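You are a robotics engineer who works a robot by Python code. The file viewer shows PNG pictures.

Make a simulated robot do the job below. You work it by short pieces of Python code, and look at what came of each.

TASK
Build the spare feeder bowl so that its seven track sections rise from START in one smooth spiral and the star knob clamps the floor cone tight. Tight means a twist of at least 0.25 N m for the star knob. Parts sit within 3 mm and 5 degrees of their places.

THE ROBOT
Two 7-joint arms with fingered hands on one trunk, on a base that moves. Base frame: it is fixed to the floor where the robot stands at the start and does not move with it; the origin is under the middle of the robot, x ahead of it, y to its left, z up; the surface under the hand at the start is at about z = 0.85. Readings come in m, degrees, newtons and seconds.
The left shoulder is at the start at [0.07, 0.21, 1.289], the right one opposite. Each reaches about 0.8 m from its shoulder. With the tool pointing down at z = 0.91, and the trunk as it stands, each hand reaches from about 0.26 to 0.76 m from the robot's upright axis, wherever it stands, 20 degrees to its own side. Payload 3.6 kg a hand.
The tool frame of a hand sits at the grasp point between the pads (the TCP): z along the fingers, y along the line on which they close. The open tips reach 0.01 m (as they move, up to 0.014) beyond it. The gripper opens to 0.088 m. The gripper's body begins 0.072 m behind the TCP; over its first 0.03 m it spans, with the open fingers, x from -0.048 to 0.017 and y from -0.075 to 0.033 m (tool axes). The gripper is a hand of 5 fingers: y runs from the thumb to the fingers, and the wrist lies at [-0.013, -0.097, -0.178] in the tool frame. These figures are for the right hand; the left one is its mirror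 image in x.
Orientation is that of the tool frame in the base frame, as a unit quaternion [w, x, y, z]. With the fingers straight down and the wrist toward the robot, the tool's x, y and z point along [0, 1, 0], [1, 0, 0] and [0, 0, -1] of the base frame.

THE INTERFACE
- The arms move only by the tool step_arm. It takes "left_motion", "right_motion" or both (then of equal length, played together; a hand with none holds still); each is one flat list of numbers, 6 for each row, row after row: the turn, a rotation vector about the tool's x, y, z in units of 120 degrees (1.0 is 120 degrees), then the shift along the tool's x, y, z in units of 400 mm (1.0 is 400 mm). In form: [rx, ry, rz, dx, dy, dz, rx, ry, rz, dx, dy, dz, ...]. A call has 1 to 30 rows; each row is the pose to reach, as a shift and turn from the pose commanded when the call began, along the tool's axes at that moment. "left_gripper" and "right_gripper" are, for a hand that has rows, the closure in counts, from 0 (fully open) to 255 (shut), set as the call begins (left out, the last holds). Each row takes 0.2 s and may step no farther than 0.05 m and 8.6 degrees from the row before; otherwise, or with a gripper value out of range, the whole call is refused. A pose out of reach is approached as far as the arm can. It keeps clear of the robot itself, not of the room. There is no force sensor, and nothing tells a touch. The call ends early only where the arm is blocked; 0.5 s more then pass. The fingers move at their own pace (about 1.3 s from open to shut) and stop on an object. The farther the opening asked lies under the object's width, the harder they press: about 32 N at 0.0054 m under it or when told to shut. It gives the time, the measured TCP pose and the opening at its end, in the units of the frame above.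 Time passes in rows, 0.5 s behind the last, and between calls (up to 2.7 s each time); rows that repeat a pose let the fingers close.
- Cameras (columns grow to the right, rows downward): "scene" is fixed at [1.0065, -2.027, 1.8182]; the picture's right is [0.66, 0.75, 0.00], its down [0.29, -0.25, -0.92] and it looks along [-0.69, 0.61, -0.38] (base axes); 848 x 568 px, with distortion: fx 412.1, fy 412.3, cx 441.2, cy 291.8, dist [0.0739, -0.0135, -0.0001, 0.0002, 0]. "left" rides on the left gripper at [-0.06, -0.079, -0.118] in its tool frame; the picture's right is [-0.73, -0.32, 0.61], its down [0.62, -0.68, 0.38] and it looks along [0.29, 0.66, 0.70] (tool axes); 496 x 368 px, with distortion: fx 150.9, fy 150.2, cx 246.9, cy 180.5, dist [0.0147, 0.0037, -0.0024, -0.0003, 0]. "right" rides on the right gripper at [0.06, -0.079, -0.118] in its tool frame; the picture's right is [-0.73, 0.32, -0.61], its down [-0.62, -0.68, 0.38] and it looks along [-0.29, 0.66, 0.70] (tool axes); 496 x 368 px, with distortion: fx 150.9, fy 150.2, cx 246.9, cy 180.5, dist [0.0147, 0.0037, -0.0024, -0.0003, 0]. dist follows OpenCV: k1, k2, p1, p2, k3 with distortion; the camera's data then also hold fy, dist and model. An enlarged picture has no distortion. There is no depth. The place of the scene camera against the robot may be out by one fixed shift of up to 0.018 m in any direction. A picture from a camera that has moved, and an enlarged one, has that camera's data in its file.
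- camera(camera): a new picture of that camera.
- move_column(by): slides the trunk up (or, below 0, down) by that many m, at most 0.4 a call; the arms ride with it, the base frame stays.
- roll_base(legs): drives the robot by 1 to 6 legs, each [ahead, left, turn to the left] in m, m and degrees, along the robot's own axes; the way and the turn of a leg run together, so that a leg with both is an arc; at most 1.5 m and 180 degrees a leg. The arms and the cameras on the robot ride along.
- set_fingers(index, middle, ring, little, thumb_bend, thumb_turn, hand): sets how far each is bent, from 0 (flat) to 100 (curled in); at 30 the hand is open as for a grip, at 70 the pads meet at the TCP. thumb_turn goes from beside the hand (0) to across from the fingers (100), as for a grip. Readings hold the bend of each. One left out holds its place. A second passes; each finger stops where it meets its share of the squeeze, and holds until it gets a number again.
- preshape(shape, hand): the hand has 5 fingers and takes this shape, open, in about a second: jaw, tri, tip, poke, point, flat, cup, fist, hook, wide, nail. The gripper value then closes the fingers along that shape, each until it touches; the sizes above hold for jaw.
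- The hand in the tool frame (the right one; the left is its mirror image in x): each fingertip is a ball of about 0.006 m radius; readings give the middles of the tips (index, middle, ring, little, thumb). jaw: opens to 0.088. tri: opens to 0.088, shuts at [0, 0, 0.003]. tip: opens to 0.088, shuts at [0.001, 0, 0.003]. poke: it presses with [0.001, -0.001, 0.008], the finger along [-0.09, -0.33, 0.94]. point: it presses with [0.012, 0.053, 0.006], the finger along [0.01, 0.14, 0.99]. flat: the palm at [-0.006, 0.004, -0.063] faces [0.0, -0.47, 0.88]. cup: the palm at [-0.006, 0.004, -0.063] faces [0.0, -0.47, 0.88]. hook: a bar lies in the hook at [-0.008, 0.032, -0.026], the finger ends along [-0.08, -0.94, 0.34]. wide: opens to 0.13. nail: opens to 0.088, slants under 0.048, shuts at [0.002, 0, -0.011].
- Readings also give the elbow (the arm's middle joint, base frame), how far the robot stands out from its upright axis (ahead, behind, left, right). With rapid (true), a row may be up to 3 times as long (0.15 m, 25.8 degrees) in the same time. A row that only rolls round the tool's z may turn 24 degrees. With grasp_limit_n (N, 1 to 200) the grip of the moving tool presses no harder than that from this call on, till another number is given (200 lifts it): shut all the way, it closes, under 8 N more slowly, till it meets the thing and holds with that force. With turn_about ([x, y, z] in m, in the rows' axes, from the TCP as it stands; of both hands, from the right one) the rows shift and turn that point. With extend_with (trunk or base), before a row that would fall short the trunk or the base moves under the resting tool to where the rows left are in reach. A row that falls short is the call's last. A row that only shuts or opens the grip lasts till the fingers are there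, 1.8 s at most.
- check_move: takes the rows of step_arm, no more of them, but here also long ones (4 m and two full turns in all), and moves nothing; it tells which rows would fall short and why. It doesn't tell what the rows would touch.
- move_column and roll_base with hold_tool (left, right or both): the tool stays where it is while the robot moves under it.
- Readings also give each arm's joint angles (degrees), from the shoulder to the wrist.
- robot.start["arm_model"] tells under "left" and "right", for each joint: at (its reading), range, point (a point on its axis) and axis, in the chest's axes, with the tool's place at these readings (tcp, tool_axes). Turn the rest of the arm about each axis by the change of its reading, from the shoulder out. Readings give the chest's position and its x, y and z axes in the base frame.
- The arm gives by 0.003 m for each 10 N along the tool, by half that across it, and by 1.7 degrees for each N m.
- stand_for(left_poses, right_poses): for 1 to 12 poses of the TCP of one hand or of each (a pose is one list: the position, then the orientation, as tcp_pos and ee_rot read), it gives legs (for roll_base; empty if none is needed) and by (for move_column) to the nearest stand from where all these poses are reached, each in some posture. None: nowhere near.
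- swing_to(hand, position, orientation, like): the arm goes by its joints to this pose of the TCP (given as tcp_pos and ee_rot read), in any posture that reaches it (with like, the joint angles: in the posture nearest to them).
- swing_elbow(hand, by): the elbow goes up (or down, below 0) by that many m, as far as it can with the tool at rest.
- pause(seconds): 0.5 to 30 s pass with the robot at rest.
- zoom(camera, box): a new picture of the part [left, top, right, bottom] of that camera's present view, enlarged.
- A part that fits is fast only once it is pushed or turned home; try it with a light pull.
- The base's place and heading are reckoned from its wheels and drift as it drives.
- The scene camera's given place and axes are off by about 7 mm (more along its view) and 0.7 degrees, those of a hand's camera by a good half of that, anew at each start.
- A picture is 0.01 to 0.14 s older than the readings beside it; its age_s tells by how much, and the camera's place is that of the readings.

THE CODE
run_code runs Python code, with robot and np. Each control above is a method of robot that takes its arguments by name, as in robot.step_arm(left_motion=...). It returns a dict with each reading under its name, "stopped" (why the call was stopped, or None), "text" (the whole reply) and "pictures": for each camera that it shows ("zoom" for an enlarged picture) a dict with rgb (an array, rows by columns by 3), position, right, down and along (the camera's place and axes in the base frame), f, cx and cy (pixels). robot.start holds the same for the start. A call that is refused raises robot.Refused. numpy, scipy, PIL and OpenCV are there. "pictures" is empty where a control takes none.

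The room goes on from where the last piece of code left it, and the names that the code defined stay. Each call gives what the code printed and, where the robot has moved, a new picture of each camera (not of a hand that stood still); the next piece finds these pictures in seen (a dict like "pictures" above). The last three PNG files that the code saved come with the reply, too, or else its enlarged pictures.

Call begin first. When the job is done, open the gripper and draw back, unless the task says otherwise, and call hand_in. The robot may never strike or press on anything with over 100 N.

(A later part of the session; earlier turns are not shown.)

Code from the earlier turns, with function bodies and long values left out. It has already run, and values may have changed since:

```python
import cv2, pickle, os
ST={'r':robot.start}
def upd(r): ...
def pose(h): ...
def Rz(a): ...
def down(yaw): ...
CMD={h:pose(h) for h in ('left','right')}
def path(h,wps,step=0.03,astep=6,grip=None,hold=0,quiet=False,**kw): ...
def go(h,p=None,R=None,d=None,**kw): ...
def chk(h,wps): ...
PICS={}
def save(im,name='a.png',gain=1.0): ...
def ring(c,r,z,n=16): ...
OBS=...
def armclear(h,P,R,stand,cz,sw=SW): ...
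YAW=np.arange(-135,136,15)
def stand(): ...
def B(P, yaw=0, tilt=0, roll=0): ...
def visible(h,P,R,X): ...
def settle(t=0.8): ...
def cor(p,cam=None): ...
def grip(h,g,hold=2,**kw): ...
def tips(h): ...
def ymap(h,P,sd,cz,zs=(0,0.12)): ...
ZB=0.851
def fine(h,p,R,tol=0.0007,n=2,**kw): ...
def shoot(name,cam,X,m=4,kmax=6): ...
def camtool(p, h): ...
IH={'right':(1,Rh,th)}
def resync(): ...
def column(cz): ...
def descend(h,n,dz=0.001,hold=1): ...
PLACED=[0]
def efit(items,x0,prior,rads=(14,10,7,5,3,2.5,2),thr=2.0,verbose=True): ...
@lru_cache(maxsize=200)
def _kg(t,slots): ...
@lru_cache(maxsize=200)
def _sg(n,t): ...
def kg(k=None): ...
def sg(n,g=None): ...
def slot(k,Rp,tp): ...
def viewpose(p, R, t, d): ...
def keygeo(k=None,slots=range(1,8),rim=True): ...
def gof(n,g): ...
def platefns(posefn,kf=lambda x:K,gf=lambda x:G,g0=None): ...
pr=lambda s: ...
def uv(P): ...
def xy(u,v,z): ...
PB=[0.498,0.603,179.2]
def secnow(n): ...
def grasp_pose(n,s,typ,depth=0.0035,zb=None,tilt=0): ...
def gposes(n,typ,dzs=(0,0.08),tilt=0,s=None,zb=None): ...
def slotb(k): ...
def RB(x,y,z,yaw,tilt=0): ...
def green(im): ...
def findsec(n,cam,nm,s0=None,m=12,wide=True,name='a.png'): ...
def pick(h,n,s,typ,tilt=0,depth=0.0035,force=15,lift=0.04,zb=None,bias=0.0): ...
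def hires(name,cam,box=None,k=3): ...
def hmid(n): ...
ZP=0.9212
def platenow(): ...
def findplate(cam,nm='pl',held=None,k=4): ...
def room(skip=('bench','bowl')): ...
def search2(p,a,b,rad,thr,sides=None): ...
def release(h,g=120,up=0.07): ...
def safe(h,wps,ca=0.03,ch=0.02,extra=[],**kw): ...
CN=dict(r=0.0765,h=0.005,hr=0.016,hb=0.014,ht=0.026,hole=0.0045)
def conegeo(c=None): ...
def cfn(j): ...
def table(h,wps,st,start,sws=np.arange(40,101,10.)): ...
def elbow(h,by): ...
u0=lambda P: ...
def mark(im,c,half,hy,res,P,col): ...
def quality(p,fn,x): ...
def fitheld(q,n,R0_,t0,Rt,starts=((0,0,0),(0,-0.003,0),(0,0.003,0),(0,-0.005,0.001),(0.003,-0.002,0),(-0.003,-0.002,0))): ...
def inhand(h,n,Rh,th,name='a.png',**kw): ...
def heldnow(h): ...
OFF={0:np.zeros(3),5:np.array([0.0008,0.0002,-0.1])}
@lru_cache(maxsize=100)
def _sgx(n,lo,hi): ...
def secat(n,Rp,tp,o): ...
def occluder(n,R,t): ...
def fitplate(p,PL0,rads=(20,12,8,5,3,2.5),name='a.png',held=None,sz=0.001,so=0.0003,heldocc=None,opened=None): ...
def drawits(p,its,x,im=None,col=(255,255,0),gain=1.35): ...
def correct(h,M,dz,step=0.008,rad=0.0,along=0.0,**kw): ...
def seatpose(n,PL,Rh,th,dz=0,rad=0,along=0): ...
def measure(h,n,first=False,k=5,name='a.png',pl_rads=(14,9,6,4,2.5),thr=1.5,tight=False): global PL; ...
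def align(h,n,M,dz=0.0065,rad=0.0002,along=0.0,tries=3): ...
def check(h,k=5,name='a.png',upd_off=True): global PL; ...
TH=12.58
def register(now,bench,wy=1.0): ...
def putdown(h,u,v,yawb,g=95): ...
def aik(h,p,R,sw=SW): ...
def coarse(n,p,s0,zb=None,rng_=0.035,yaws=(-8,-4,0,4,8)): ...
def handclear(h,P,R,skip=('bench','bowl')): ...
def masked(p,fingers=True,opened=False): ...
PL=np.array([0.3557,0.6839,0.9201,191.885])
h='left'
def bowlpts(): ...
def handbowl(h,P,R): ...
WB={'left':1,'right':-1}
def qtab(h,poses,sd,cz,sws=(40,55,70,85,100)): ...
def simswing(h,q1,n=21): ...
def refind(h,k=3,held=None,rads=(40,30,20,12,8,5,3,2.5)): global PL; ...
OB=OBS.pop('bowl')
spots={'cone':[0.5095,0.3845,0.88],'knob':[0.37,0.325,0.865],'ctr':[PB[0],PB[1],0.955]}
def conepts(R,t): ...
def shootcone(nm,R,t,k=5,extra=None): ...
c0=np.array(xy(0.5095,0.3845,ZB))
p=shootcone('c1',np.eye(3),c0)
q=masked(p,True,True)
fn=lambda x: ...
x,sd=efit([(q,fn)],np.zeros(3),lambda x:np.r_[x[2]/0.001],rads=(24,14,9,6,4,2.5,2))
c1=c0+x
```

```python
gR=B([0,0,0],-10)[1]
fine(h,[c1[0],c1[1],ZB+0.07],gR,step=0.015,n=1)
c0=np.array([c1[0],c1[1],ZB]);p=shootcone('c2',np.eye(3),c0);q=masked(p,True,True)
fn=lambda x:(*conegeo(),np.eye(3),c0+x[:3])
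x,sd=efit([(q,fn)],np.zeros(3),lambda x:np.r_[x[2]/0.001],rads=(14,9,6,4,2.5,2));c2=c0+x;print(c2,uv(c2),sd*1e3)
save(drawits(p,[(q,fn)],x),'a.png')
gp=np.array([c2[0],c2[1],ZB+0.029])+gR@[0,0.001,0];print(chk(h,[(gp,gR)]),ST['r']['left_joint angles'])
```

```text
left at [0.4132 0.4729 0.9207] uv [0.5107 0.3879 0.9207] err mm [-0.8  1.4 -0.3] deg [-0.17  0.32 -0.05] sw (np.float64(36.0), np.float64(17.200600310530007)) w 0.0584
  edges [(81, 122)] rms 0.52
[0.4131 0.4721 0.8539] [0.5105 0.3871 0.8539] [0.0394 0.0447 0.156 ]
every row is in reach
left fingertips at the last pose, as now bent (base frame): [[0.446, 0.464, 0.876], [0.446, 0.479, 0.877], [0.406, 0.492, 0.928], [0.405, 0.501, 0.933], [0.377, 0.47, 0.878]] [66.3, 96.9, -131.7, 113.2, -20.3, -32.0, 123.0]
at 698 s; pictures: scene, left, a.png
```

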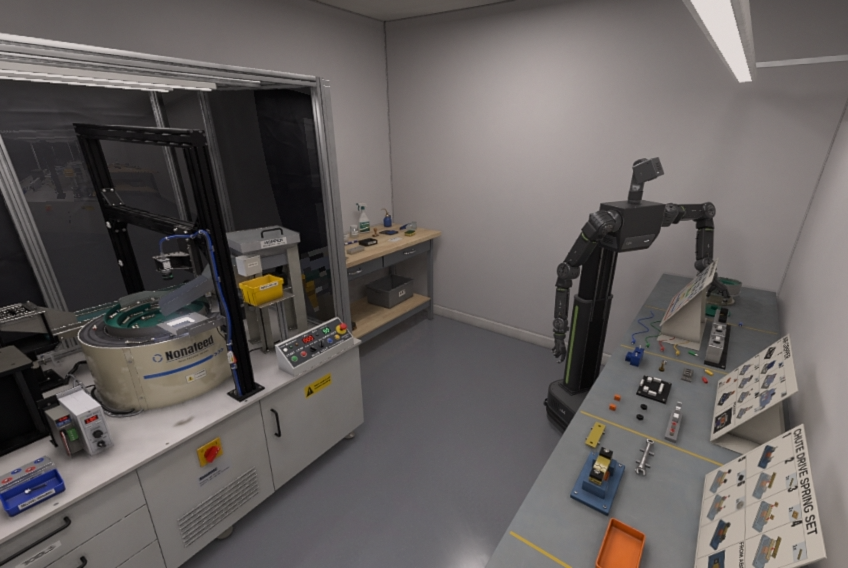

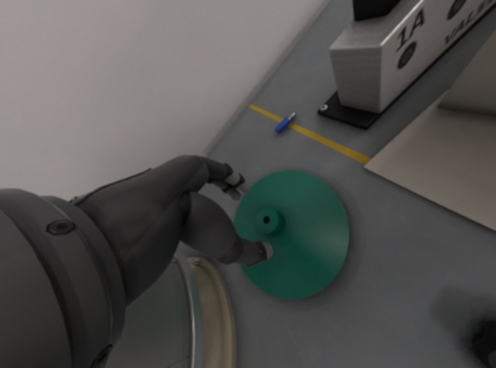

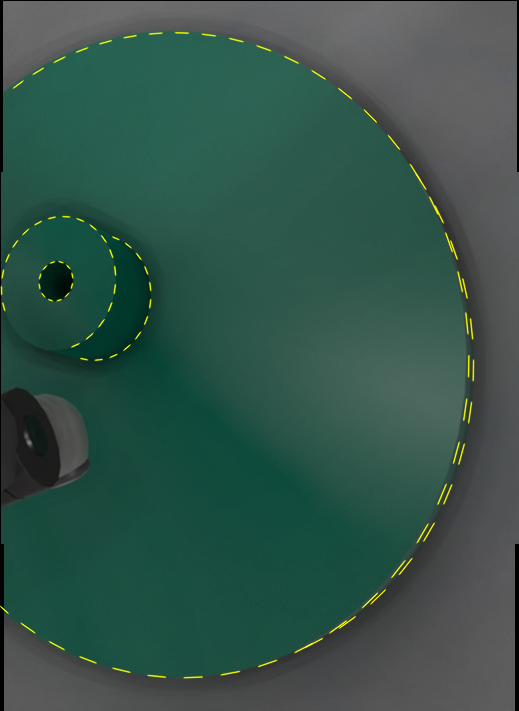

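```python
qs=[masked(cor(PICS[k]),True,True) for k in ('c1','c2')]
def cg(x): return dict(r=CN['r']+x[4],h=CN['h']+x[5],hr=CN['hr']+x[6],hb=CN['hb']+x[7],ht=CN['ht']+x[8],hole=CN['hole']+x[9])
def nb(g):
    E,ins=conegeo(g);E.pop('rb');return E,ins
f0=lambda x:(*nb(cg(x)),np.eye(3),np.array([c1[0]+x[0],c1[1]+x[1],ZB+x[10]]));f1=lambda x:(*nb(cg(x)),np.eye(3),np.array([c2[0]+x[2],c2[1]+x[3],ZB-x[10]]))
x0=np.zeros(11);x0[[5,7,8]]=0.0027
x,sd=efit([(qs[0],f0),(qs[1],f1)],x0,lambda x:np.r_[x[10]/0.0006,x[4]/0.001],rads=(6,4,2.5,2))
print({k:round(v*1e3,2) for k,v in cg(x).items()},np.round(x*1e3,2),np.round(sd*1e3,2))
save(drawits(qs[1],[(qs[1],f1)],x),'a.png')
print([k for k in PICS][-40:])
```

```text
edges [(88, 108), (78, 108)] rms 0.14
{'r': np.float64(76.01), 'h': np.float64(11.4), 'hr': np.float64(15.24), 'hb': np.float64(19.88), 'ht': np.float64(37.65), 'hole': np.float64(4.61)} [-0.07 -0.07 -0.    0.01 -0.19  4.4   0.04  2.88  2.65  0.01 -0.13] [0.52 0.47 0.52 0.45 0.53 1.53 0.13 1.51 1.35 0.1  0.28]
['cnA', 'cnB', 'f6aw', 'f6a', 'wl', 'f6bw', 'f6b', 'f6c', 'f4aw', 'f4a', 'f4bw', 'f4b', 'f1aw', 'f1a', 'pdw', 'pd', 'reg', 'cl0', 'cl1', 'cl2', 'cl3', 'cl4', 'cl5', 'cl6', 'cl7', 'cl8', 'cl9', 'f7aw', 'f7a', 'f7b', 's4w', 's4', 's2w', 's2', 's3w', 's3', 's1w', 's1', 'c1', 'c2']
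at 698 s; pictures: a.png
```

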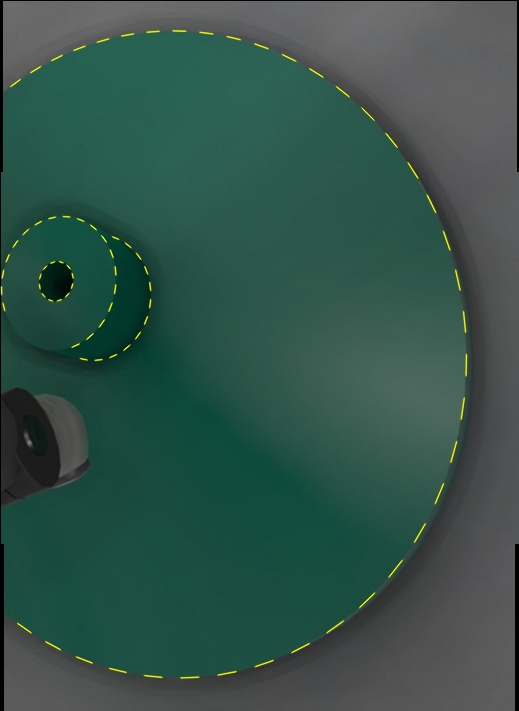

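```python
CN.update({k:float(v) for k,v in cg(x).items()});cc=np.array([c2[0]+x[2],c2[1]+x[3],ZB])
from functools import lru_cache
_CG=nb(CN)
gp=cc+[0,0,0.0315]+gR@[0,0.0012,0]
fine(h,gp,gR,step=0.008,n=2,tol=0.0008)
def fitcone(R0_,t0,nm='cn',k=5,rads=(14,9,6,4,2.5,2),st=0.004,sa=3,p=None,opened=False,name='a.png',occ=None):
    p=shootcone(nm,R0_,t0,k) if p is None else p;q=masked(p,True,opened)
    if occ: q['occ']=occ
    fn=lambda x:(*_CG,cv2.Rodrigues(R0_@np.array([x[3],x[4],0]))[0]@R0_,t0+x[:3])
    x,sd=efit([(q,fn)],np.zeros(5),lambda x:np.r_[x[:3]/st,x[3:]/np.radians(sa)],rads=rads,thr=1.5);_,_,Rs,ts=fn(x)
    P,R=camtool(PICS[nm],h);print('cone in tool mm',np.round(R.T@(ts-P)*1e3,2),'axis in tool deg',np.round(np.degrees((R.T@Rs[:,2])[:2]),2),'world tilt',np.round(np.degrees(Rs[:2,2]),2),'sd',np.round(np.r_[sd[:3]*1e3,np.degrees(sd[3:])],2))
    if name: save(drawits(p,[(q,fn)],x),name)
    fitcone.last=(q,fn,x);return Rs,ts,P,R
Rs,ts,P,R=fitcone(np.eye(3),cc,opened=True,name='b.png')
r=grip(h,255,hold=4,grasp_limit_n=22);print(r['left_grip_width'],np.round(tips(h)[[0,1,4]],1))
Rs,ts,P,R=fitcone(Rs,ts,name='c.png')
go(h,d=[0,0,0.02],step=0.005);print(np.round(tips(h)[[0,1,4]],1))
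Rs,ts,P,R=fitcone(Rs,ts+[0,0,0.02]);CH=(R.T@Rs,R.T@(ts-P))
```

```text
left at [0.4141 0.4714 0.8848] uv [0.5113 0.3863 0.8848] err mm [-0.2 -0.7  2.3] deg [ 0.16  0.   -0.05] sw (np.float64(27.0), np.float64(7.775353011234927)) w 0.0584
  edges [(78, 108)] rms 0.17
cone in tool mm [ 0.26 -0.7  32.1 ] axis in tool deg [0.19 0.01] world tilt [0.05 0.07] sd [0.04 0.05 0.06 0.11 0.09]
0.0196 [[ -8.8  15.8   2.4]
 [  7.2  15.5   3.6]
 [  0.  -19.4   1.9]]
  edges [(74, 108)] rms 0.17
cone in tool mm [ 0.89 -1.5  31.88] axis in tool deg [0.25 0.07] world tilt [0.06 0.14] sd [0.04 0.05 0.07 0.13 0.09]
left at [0.4138 0.4713 0.9031] err mm [-1.8 -1.8  0.5] deg [-0.    0.16 -0.23] w 0.0194
[[ -7.3  17.3   3.9]
 [  7.3  15.6   2.9]
 [ -0.6 -18.8   1.6]]
  edges [(79, 108)] rms 0.13
cone in tool mm [-0.54 -1.89 32.36] axis in tool deg [0.37 0.58] world tilt [0.73 0.3 ] sd [0.03 0.04 0.06 0.12 0.08]
at 709 s; pictures: scene, left, b.png, c.png, a.png
```

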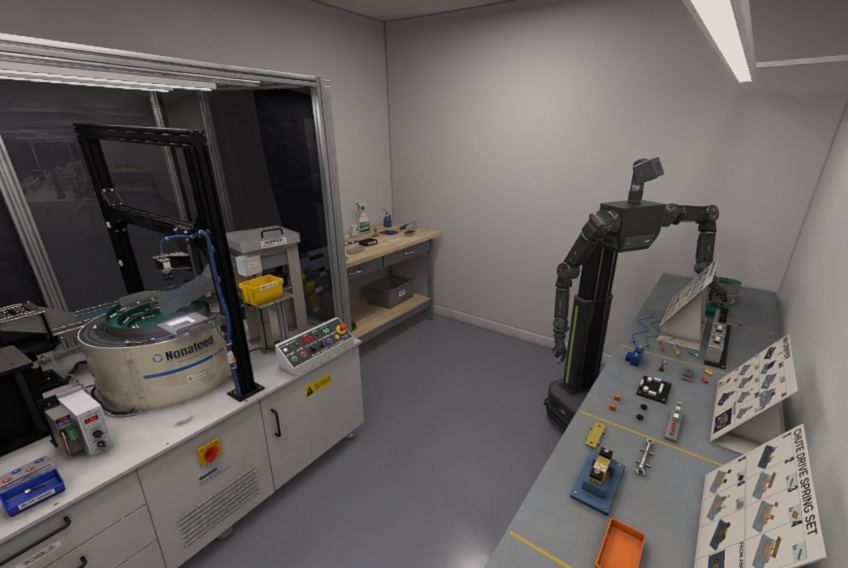

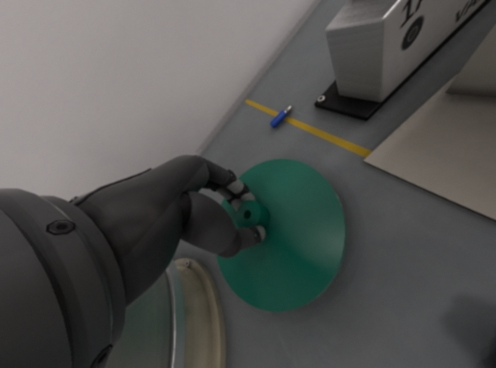

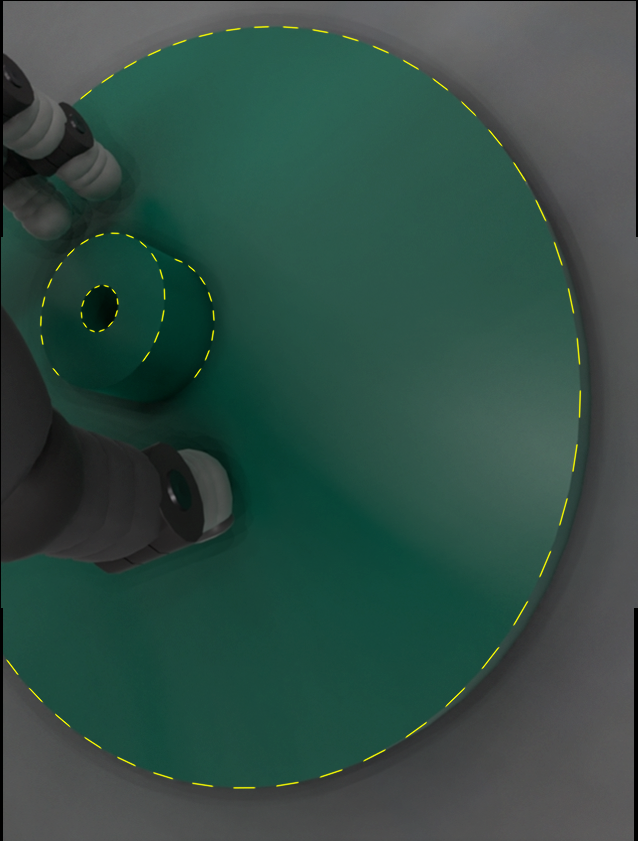

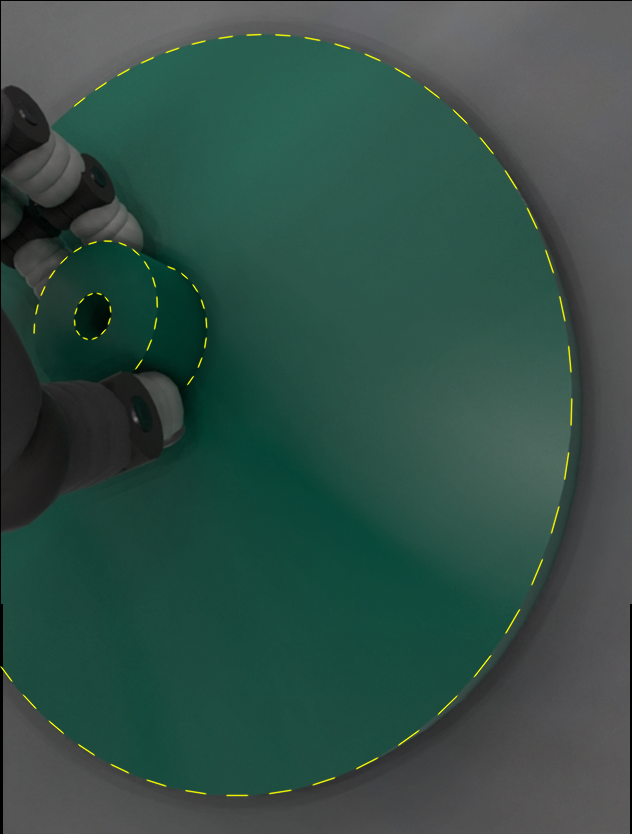

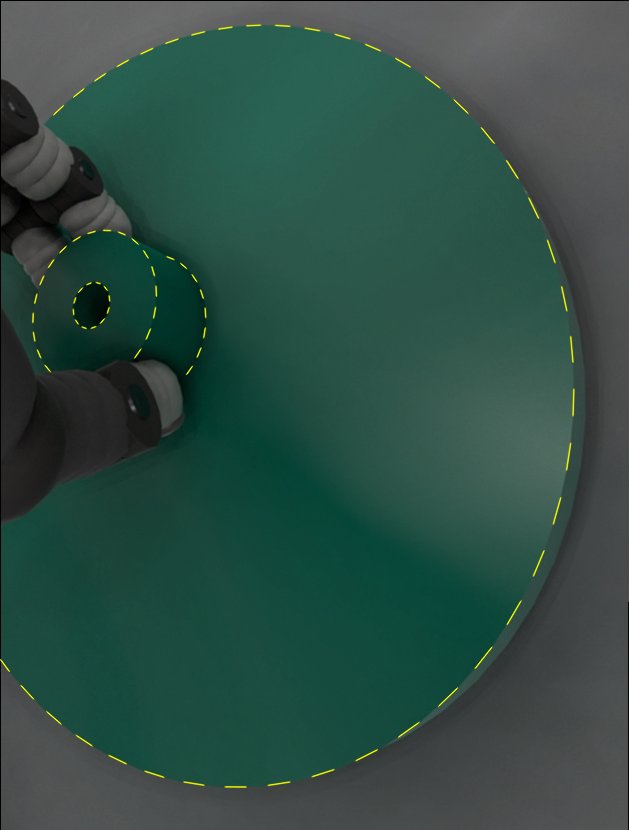

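```python
def coneocc(Rs,ts):
    def o(X,c):
        Xl=(X-ts)@Rs;cl=Rs.T@(c-ts);out=np.zeros(len(X),bool)
        for z in (0.0,CN['h']):
            t=(z-cl[2])/(Xl[:,2]-cl[2]);Q=cl+(Xl-cl)*t[:,None];out|=(np.hypot(Q[:,0],Q[:,1])<CN['r']+0.0025)&(t<1.02)&(t>0)
        return out
    return o
def mcone(k=5,name='a.png',pl_rads=(14,9,6,4,2.5),rads=(9,6,4,2.5,2),st=0.002,sa=2):
    global PL,CH
    settle(0.7);P,R=pose(h);X=np.r_[conepts(R@CH[0],P+R@CH[1]),ring(PL,0.118,ZP+0.02,36),ring(PL,0.112,ZP+0.06,36)]
    p=shoot('cn',h,X[visible(h,P,R,X)],m=5,kmax=k);P,R=camtool(PICS['cn'],h)
    oc=[occluder(m,*secat(m,Rz(PL[3]),PL[:3],OFF[m])) for m in PLACED]
    Rs,ts,P,R=fitcone(R@CH[0],P+R@CH[1],p=p,rads=rads,st=st,sa=sa,name=None,occ=lambda X,c: np.any([o(X,c) for o in oc],0));CH=(R.T@Rs,R.T@(ts-P))
    xp,(Rp,tp)=fitplate(p,PL,rads=pl_rads,name=None,heldocc=coneocc(Rs,ts));PL=xp[:4].copy()
    Rb=Rp@Rz(-PB[2]);e=Rb.T@(ts-tp);ax=Rb.T@Rs[:,2];et=Rb.T@(ts+Rs[:,2]*CN['ht']-tp)
    print('>>> cone bottom centre off: u %.2f v %.2f up %.2f mm'%tuple(e*1e3),'lean deg',np.round(np.degrees(ax[:2]),2),'hub top off',np.round(et[:2]*1e3,2))
    q,fn,x=fitcone.last;save(drawits(p,[(q,fn)],x,drawits(p,*fitplate.last[:2]),(255,60,60)),name)
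    return dict(Rs=Rs,ts=ts,Rb=Rb,tp=tp,e=e,ax=ax,P=P,R=R)
def ccorrect(M,dz,du=0,dv=0,step=0.005,gain=1.0):
    a=np.cross(M['Rs'][:,2],M['Rb'][:,2]);D=cv2.Rodrigues(a*gain)[0];tgt=M['tp']+M['Rb']@[du,dv,dz];Pn=tgt+D@(M['P']-M['ts']);p0,Ra=CMD[h]
    return path(h,[(p0+(Pn-M['P']),D@Ra)],step=step,astep=2,quiet=True,hold=1)
p,R=CMD[h];R1=B([0,0,0],0)[1];p1=np.array([PL[0],PL[1],1.06])-np.r_[(R1@CH[1])[:2],0]
safe(h,[([p[0],p[1],1.06],R),(p1,R1)],step=0.015,astep=3,extra=[(p1-[0,0,0.11],R1)]);print(ST['r']['left_joint angles'])
M=mcone(pl_rads=(20,14,9,6,4,2.5))
```

```text
rows 18 unreach [] sw 20..36 end 20 min margin 12 arm clear 0.083 self 0.256 hand (0.05, 5, 'board')
left at [0.3598 0.6806 1.0595] err mm [ 2.  -1.  -0.5] deg [-0.36  0.29 -0.38] w 0.0189
   sw (np.float64(36.0), np.float64(-4.3839099084075315)) [('support', 0.229, [0.13, 0.17, 1.29]), ('back', 0.24, [0.52, 0.61, 1.09])]
[50.9, 126.9, -109.9, 100.4, 12.2, 6.7, 92.3]
  edges [(70, 108)] rms 0.20
cone in tool mm [-0.16 -2.03 32.75] axis in tool deg [0.14 0.74] world tilt [1.11 0.55] sd [0.04 0.08 0.07 0.14 0.11]
  edges [(3, 3), (67, 67), (26, 26), (56, 56), (85, 85), (0, 0), (25, 28), (0, 0), (0, 0)] rms 0.41
plate [  0.3554   0.6823   0.9225 191.8543] tilt [ 0.01 -0.05] sd [0.04 0.09 0.13 0.12 0.09 0.09] {5: [0.6, 0.2, -0.1], 6: [0.2, -0.1, 0.2], 7: [0.7, -0.8, -0.0], 4: [0.4, 0.3, -1.2], 1: [0.5, 0.1, -0.2], 3: [0.5, 0.2, 0.4], 2: [0.4, -0.1, 0.1]}
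>>> cone bottom centre off: u 1.86 v -1.03 up 105.64 mm lean deg [1.26 0.3 ] hub top off [ 2.68 -0.83]
at 715 s; pictures: scene, left, a.png
```

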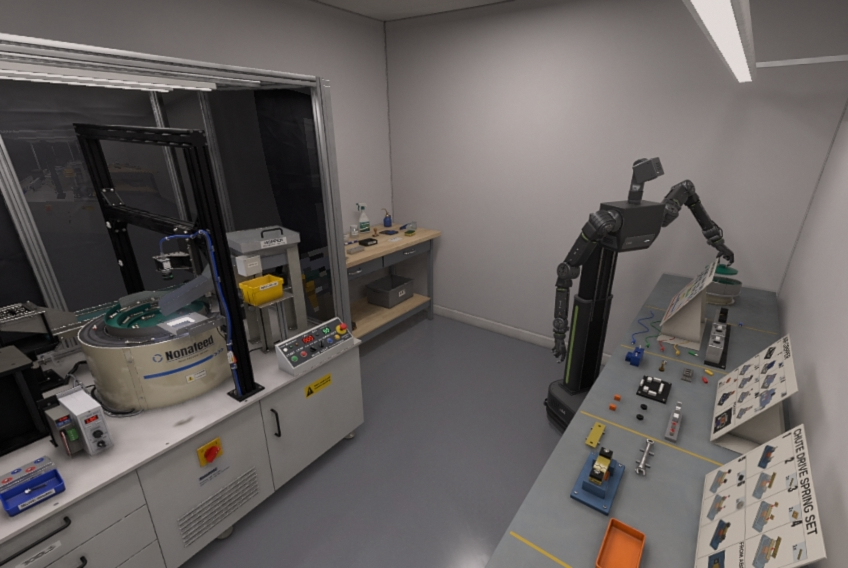

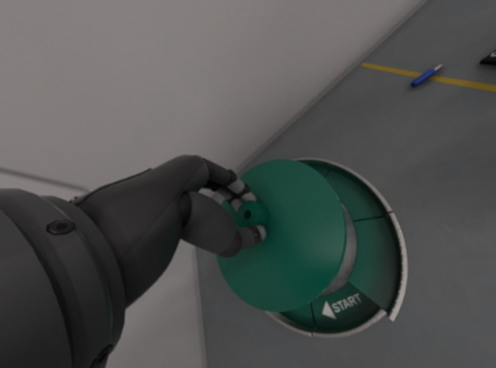

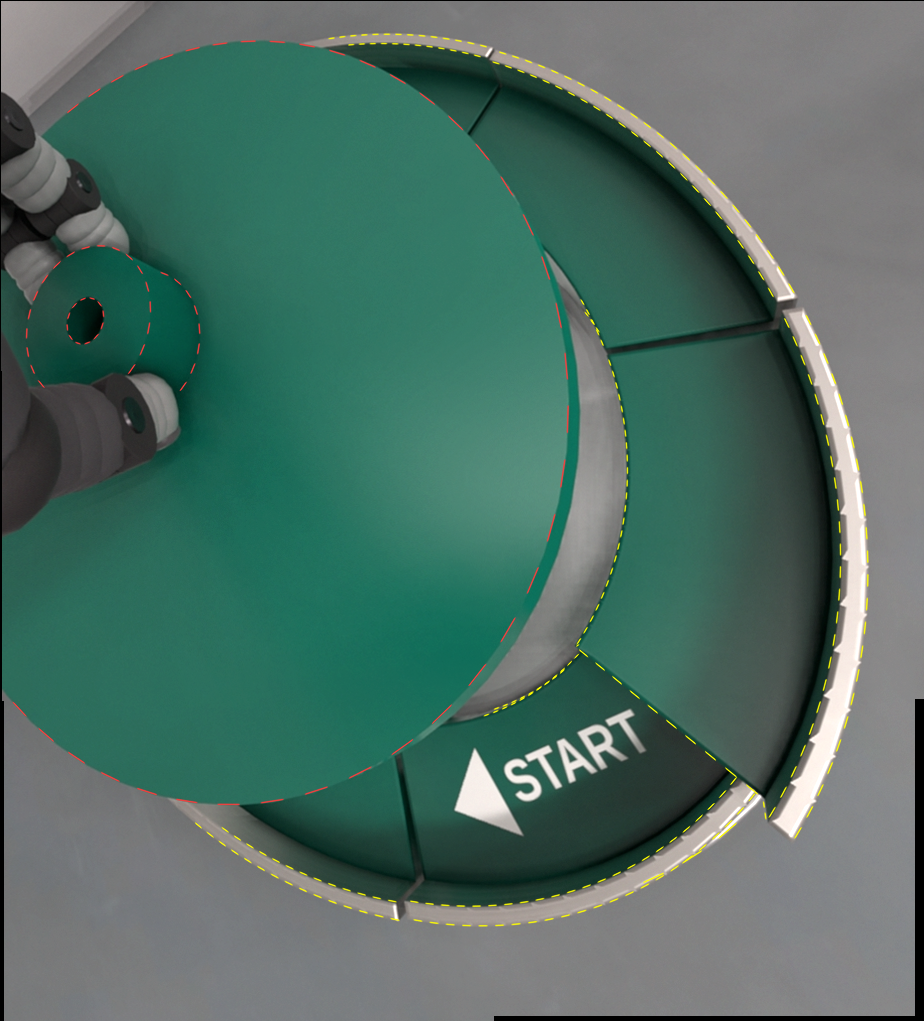

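```python
p,R=CMD[h]
for wb in (-1,1):
    WB['left']=wb;qtab(h,[(uv(p-[0,0,dz]),Rz(-TH)@R) for dz in (0,0.05,0.105)],*stand(),(25,36,50,65))
WB['left']=-1
print(ST['r']['left_elbow'])
for s_ in (50,60): 
    s=armclear(h,uv(p),Rz(-TH)@R,*stand(),np.radians([s_]));print(s_,s['Eb'])
```

```text
[0.5  0.6  1.06] 25: m22 c192 37 124 -106 100 -115 -12 -133 | 36: m0 c192 51 126 -110 100 -164 -6 -91 | 50: m16 c192 66 130 -113 100 117 -11 -20 | 65: m11 c192 82 135 -114 100 96 -22 -8
[0.5  0.6  1.01] 25: m22 c142 46 117 -116 95 -101 -12 -149 | 36: m25 c142 60 121 -121 95 -134 -5 -123 | 50: m20 c142 76 126 -124 95 114 -8 -21 | 65: m14 c142 90 132 -124 95 93 -19 -9
[0.5  0.6  0.96] 25: m13 c87 63 110 -133 88 -95 -14 -157 | 36: m9 c87 76 116 -137 88 -114 -6 -146 | 50: m8 c87 89 123 -138 88 123 -5 -33 | 65: m10 c87 100 130 -136 88 94 -15 -14
[0.5  0.6  1.06] 25: m22 c192 37 124 -106 100 64 12 46 | 36: m20 c192 51 126 -110 100 15 6 88 | 50: m12 c192 66 130 -113 100 -62 11 159 | 65: m0 c192 82 135 -114 100 -83 22 171
[0.5  0.6  1.01] 25: m29 c142 46 117 -116 95 78 12 30 | 36: m25 c142 60 121 -121 95 45 5 56 | 50: m13 c142 76 126 -124 95 -65 8 158 | 65: m1 c142 90 132 -124 95 -86 19 170
[0.5  0.6  0.96] 25: m13 c87 63 110 -133 88 84 14 22 | 36: m9 c87 76 116 -137 88 65 6 33 | 50: m8 c87 89 123 -138 88 -56 5 146 | 65: m6 c87 100 130 -136 88 -85 15 165
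[0.1054, 0.5766, 1.4629]
50 [[0.1872 0.567  1.4294]]
60 [[0.1643 0.5696 1.4007]]
at 715 s; pictures: none, as the robot has not moved
```

```python
R1=B([0,0,0],40)[1];p1=np.array([PL[0],PL[1],1.055])-np.r_[(R1@CH[1])[:2],0]
safe(h,[(p1,R1)],step=0.015,astep=4,extra=[(p1-[0,0,0.105],R1)]);print(ST['r']['left_joint angles'])
M=mcone()
qtab(h,[(uv(p1-[0,0,dz]),Rz(-TH)@R1) for dz in (0,0.05,0.105)],*stand(),(25,36,50,65))
```

```text
rows 9 unreach [] sw 27..36 end 27 min margin 20 arm clear 0.083 self 0.270 hand (0.213, 6, 'board')
left at [0.3574 0.6847 1.0555] err mm [0.9 0.7 0.5] deg [-0.14  0.29 -0.42] w 0.019
   sw (np.float64(39.0), np.float64(21.884177296587552)) [('board', 0.218, [0.48, 0.51, 1.18]), ('support', 0.229, [0.13, 0.17, 1.29])]
[50.1, 125.8, -105.6, 111.1, 30.3, -29.0, 108.7]
  edges [(75, 108)] rms 0.28
cone in tool mm [ 0.16 -2.17 32.64] axis in tool deg [0.01 1.17] world tilt [1.15 1.29] sd [0.05 0.08 0.08 0.14 0.11]
  edges [(0, 0), (22, 22), (56, 59), (72, 72), (61, 81), (22, 22), (0, 0), (0, 0), (0, 0)] rms 0.33
plate [  0.3557   0.6815   0.9216 191.9555] tilt [-0.   -0.04] sd [0.07 0.14 0.12 0.13 0.09 0.09] {5: [0.6, 0.1, 0.0], 6: [0.3, -0.1, 0.2], 7: [0.8, -0.8, -0.0], 4: [0.5, 0.3, -1.2], 1: [0.0, 0.0, 0.0], 3: [0.5, 0.2, 0.4], 2: [0.4, -0.1, 0.1]}
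>>> cone bottom centre off: u 0.65 v 1.64 up 101.33 mm lean deg [1.44 0.99] hub top off [1.59 2.29]
[0.5  0.61 1.06] 25: m24 c187 29 122 -97 110 14 -24 135 | 36: m22 c187 45 124 -104 110 26 -28 115 | 50: m19 c187 63 127 -110 110 35 -34 96 | 65: m14 c187 80 132 -114 110 40 -42 80
[0.5  0.61 1.  ] 25: m31 c137 36 114 -105 105 8 -27 140 | 36: m29 c137 54 117 -115 105 17 -29 121 | 50: m23 c137 73 123 -122 105 26 -34 101 | 65: m17 c137 89 129 -126 105 32 -40 84
[0.5  0.61 0.95] 25: m24 c82 51 106 -122 98 2 -29 144 | 36: m14 c82 71 111 -132 98 10 -30 127 | 50: m8 c82 87 119 -138 98 18 -33 107 | 65: m7 c82 100 127 -139 98 24 -37 88
at 718 s; pictures: scene, left, a.png
```

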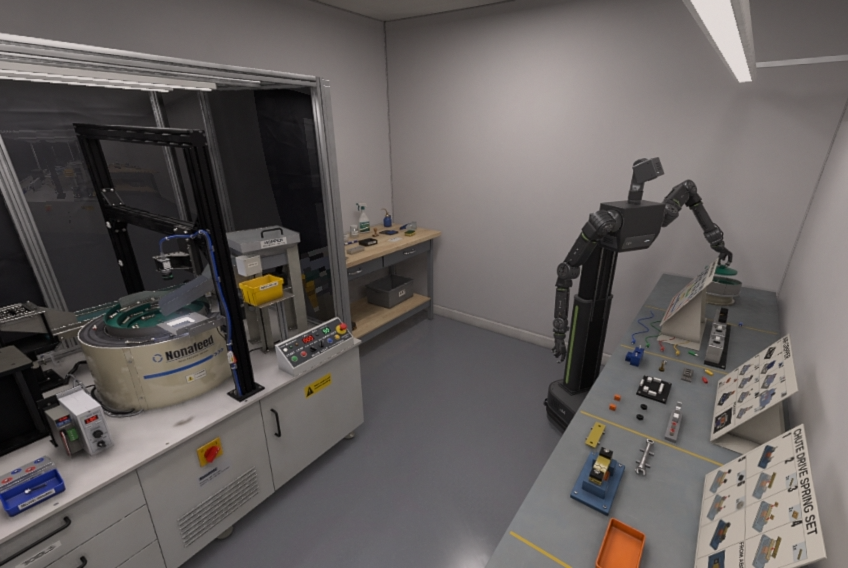

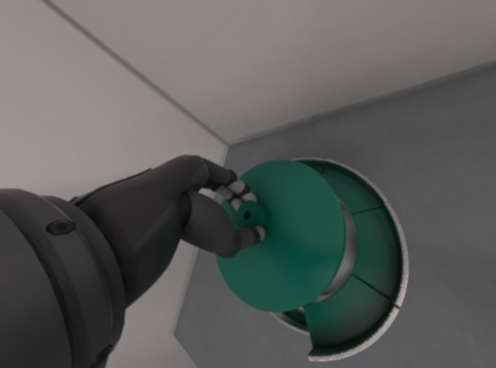

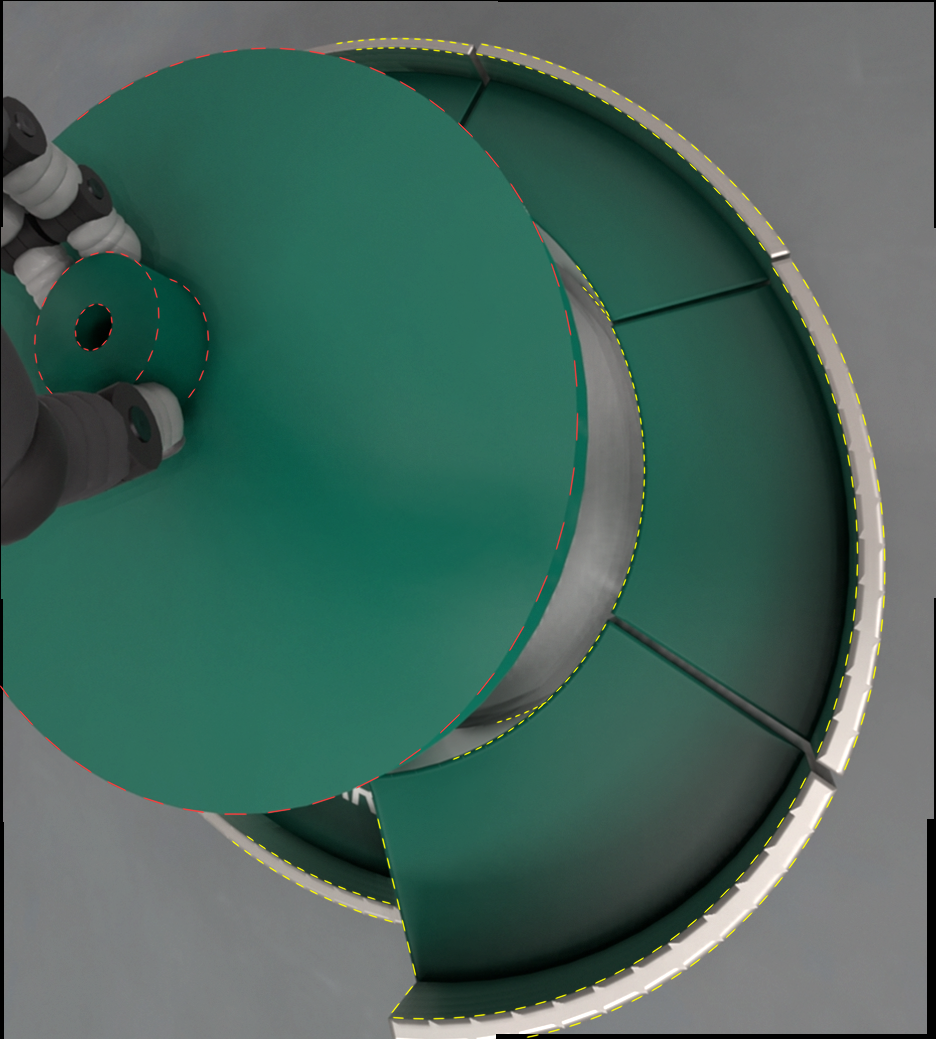

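```python
r=upd(robot.move_column(by=-0.05,hold_tool='left'));settle(0.6);resync();print(r['stopped'],stand()[1],r['left_joint angles'])
M=mcone(name='b.png',k=4)
ccorrect(M,0.068,du=0.0008,dv=0.002,step=0.008);M=mcone(name='b.png',k=4)
ccorrect(M,0.050,du=0.0006,dv=0.0015,step=0.004);M=mcone()
```

```text
None 1.3208 [39.9, 132.0, -95.9, 114.5, 39.4, -25.6, 104.5]
  edges [(75, 108)] rms 0.29
cone in tool mm [ 0.21 -2.12 32.74] axis in tool deg [0.   1.12] world tilt [1.12 1.24] sd [0.06 0.1  0.09 0.16 0.13]
  edges [(0, 0), (24, 24), (57, 60), (72, 72), (71, 82), (22, 22), (0, 0), (0, 0), (0, 0)] rms 0.34
plate [  0.3557   0.6815   0.9214 191.9526] tilt [-0.01 -0.02] sd [0.07 0.15 0.14 0.13 0.09 0.09] {5: [0.6, 0.1, 0.0], 6: [0.3, -0.1, 0.2], 7: [0.8, -0.8, 0.0], 4: [0.5, 0.3, -1.2], 1: [0.0, 0.0, 0.0], 3: [0.5, 0.2, 0.4], 2: [0.4, -0.1, 0.1]}
>>> cone bottom centre off: u 0.93 v 1.89 up 101.37 mm lean deg [1.39 0.94] hub top off [1.84 2.51]
  edges [(80, 108)] rms 0.32
cone in tool mm [-0.1  -2.08 32.49] axis in tool deg [-0.02  1.5 ] world tilt [0.08 0.07] sd [0.06 0.07 0.1  0.13 0.14]
  edges [(0, 0), (35, 38), (54, 56), (72, 72), (52, 86), (44, 48), (2, 2), (4, 4), (0, 0)] rms 0.35
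plate [  0.3555   0.6825   0.9213 191.9662] tilt [ 0.07 -0.07] sd [0.06 0.12 0.09 0.12 0.09 0.08] {5: [0.5, 0.1, 0.1], 6: [0.3, -0.2, 0.2], 7: [0.8, -0.8, -0.1], 4: [0.4, 0.3, -1.2], 1: [0.0, 0.0, -0.0], 3: [0.6, 0.2, 0.4], 2: [0.4, -0.1, 0.1]}
>>> cone bottom centre off: u 1.19 v 1.83 up 67.76 mm lean deg [0.17 0.1 ] hub top off [1.3 1.9]
  edges [(66, 108)] rms 0.36
cone in tool mm [-0.14 -2.35 32.23] axis in tool deg [0.2  1.03] world tilt [-0.37 -0.07] sd [0.05 0.07 0.09 0.09 0.13]
  edges [(0, 0), (33, 36), (48, 48), (19, 48), (42, 85), (45, 48), (19, 40), (12, 48), (0, 29)] rms 0.47
plate [  0.3563   0.6815   0.9221 192.1329] tilt [-0.02 -0.13] sd [0.07 0.11 0.09 0.12 0.07 0.07] {5: [0.9, 0.0, 0.2], 6: [-0.4, -0.5, 0.8], 7: [0.9, -0.6, -0.4], 4: [0.4, 0.2, -1.1], 1: [0.3, 0.1, -0.2], 3: [0.5, 0.2, 0.4], 2: [0.4, -0.1, 0.1]}
>>> cone bottom centre off: u 1.09 v 0.45 up 50.74 mm lean deg [-0.25 -0.03] hub top off [0.92 0.43]
at 725 s; pictures: scene, right, left, b.png, a.png
```

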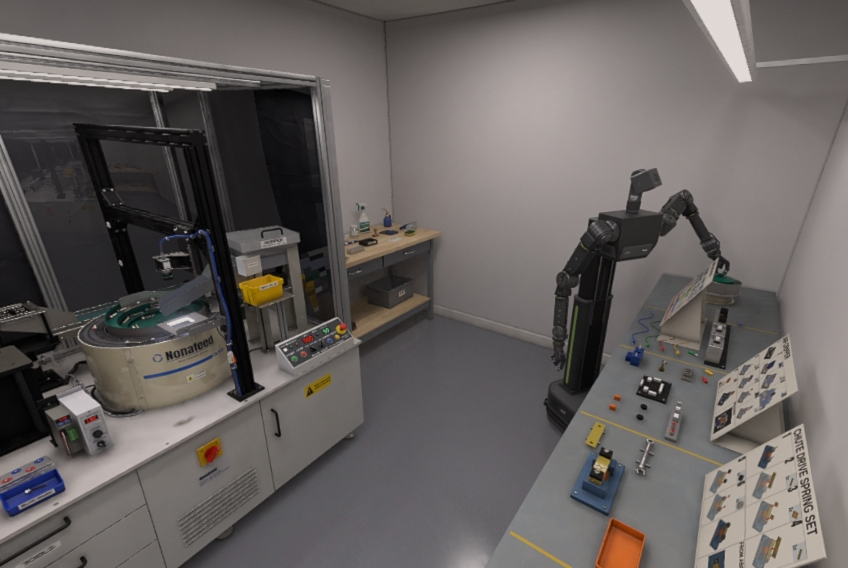

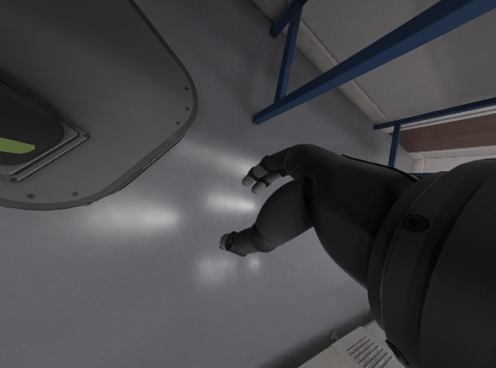

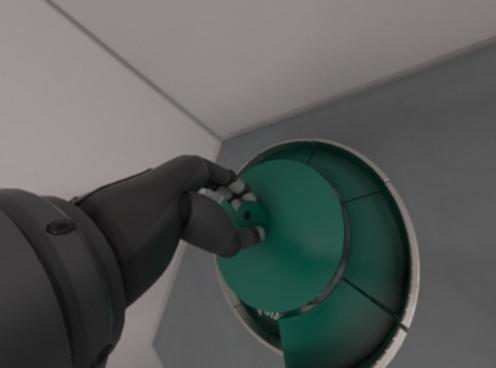

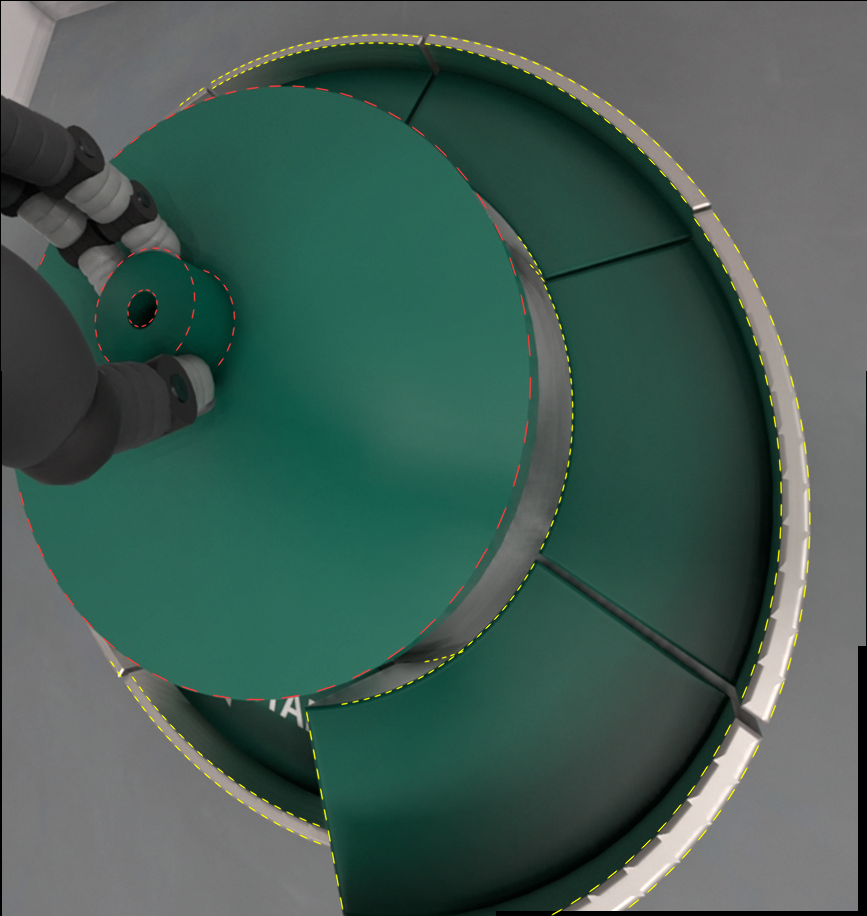

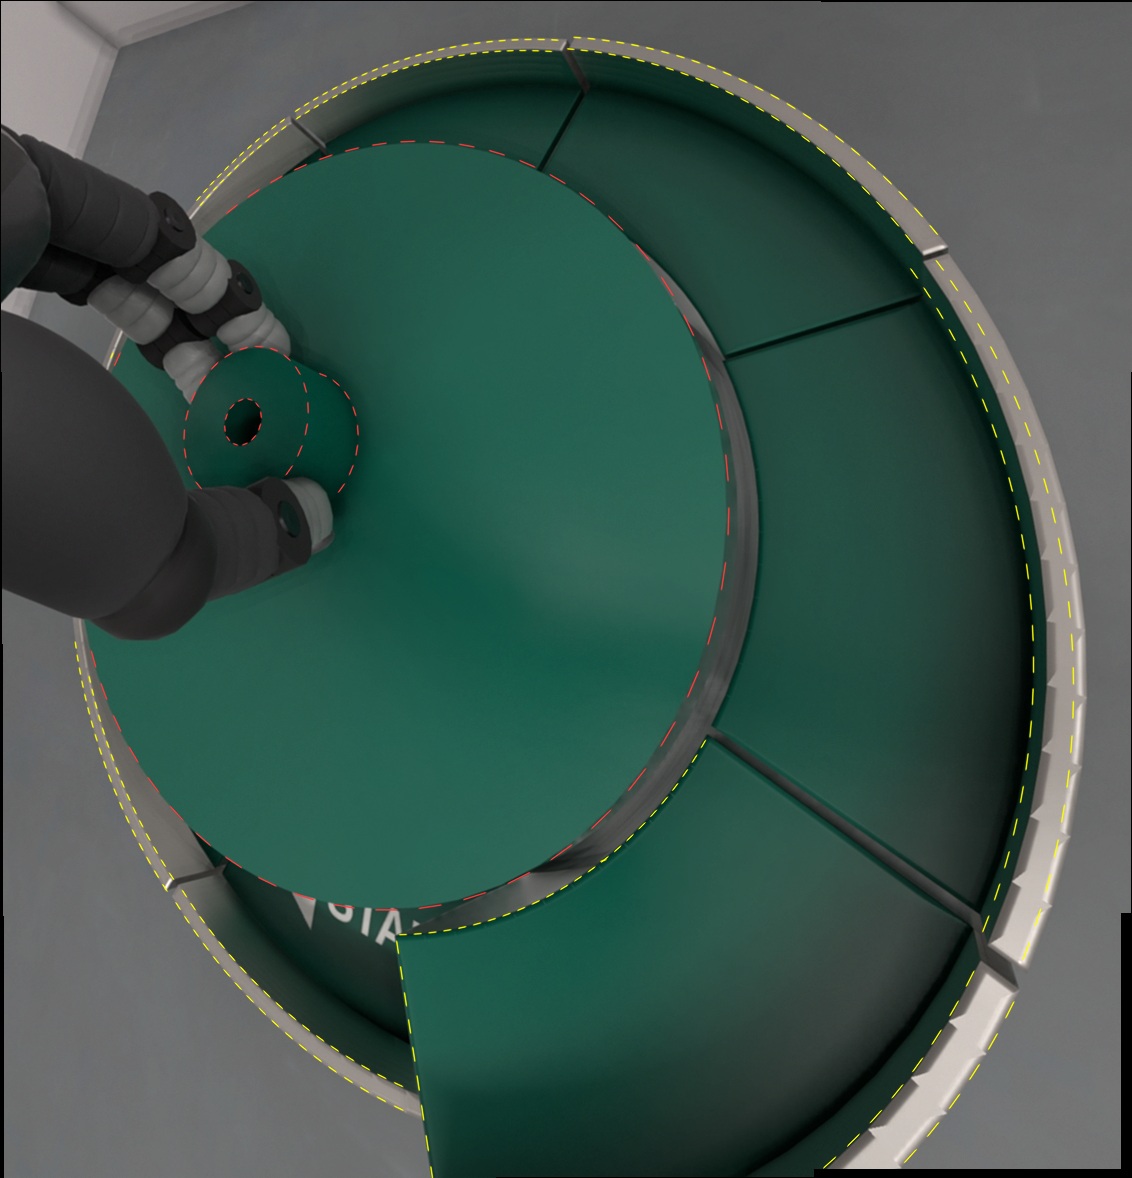

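```python
def coneocc(Rs,ts,mg=0.0008):
    def o(X,c):
        Xl=(X-ts)@Rs;cl=Rs.T@(c-ts);out=np.zeros(len(X),bool)
        for z in (0.0,CN['h']):
            t=(z-cl[2])/(Xl[:,2]-cl[2]);Q=cl+(Xl-cl)*t[:,None];out|=(np.hypot(Q[:,0],Q[:,1])<CN['r']+mg)&(t<1.0)&(t>0)
        return out
    return o
PL=np.array([0.3556,0.6820,0.9214,191.9])
M=mcone(pl_rads=(20,14,9,6,4,2.5))
```

```text
edges [(65, 108)] rms 0.33
cone in tool mm [ 0.11 -2.43 32.27] axis in tool deg [-0.26  1.01] world tilt [-0.02 -0.36] sd [0.05 0.07 0.09 0.1  0.12]
  edges [(0, 0), (33, 36), (57, 60), (68, 72), (42, 92), (44, 48), (19, 43), (13, 48), (1, 33)] rms 0.33
plate [  0.3564   0.6812   0.9223 192.0286] tilt [ 0.03 -0.03] sd [0.06 0.1  0.07 0.12 0.07 0.07] {5: [0.4, 0.1, 0.1], 6: [0.2, -0.2, 0.3], 7: [0.7, -0.7, -0.2], 4: [0.2, 0.2, -1.2], 1: [0.3, 0.1, -0.2], 3: [0.5, 0.2, 0.4], 2: [0.4, -0.1, 0.1]}
>>> cone bottom centre off: u 0.64 v 0.99 up 50.55 mm lean deg [-0.06 -0.33] hub top off [0.6  0.78]
at 726 s; pictures: scene, a.png
```

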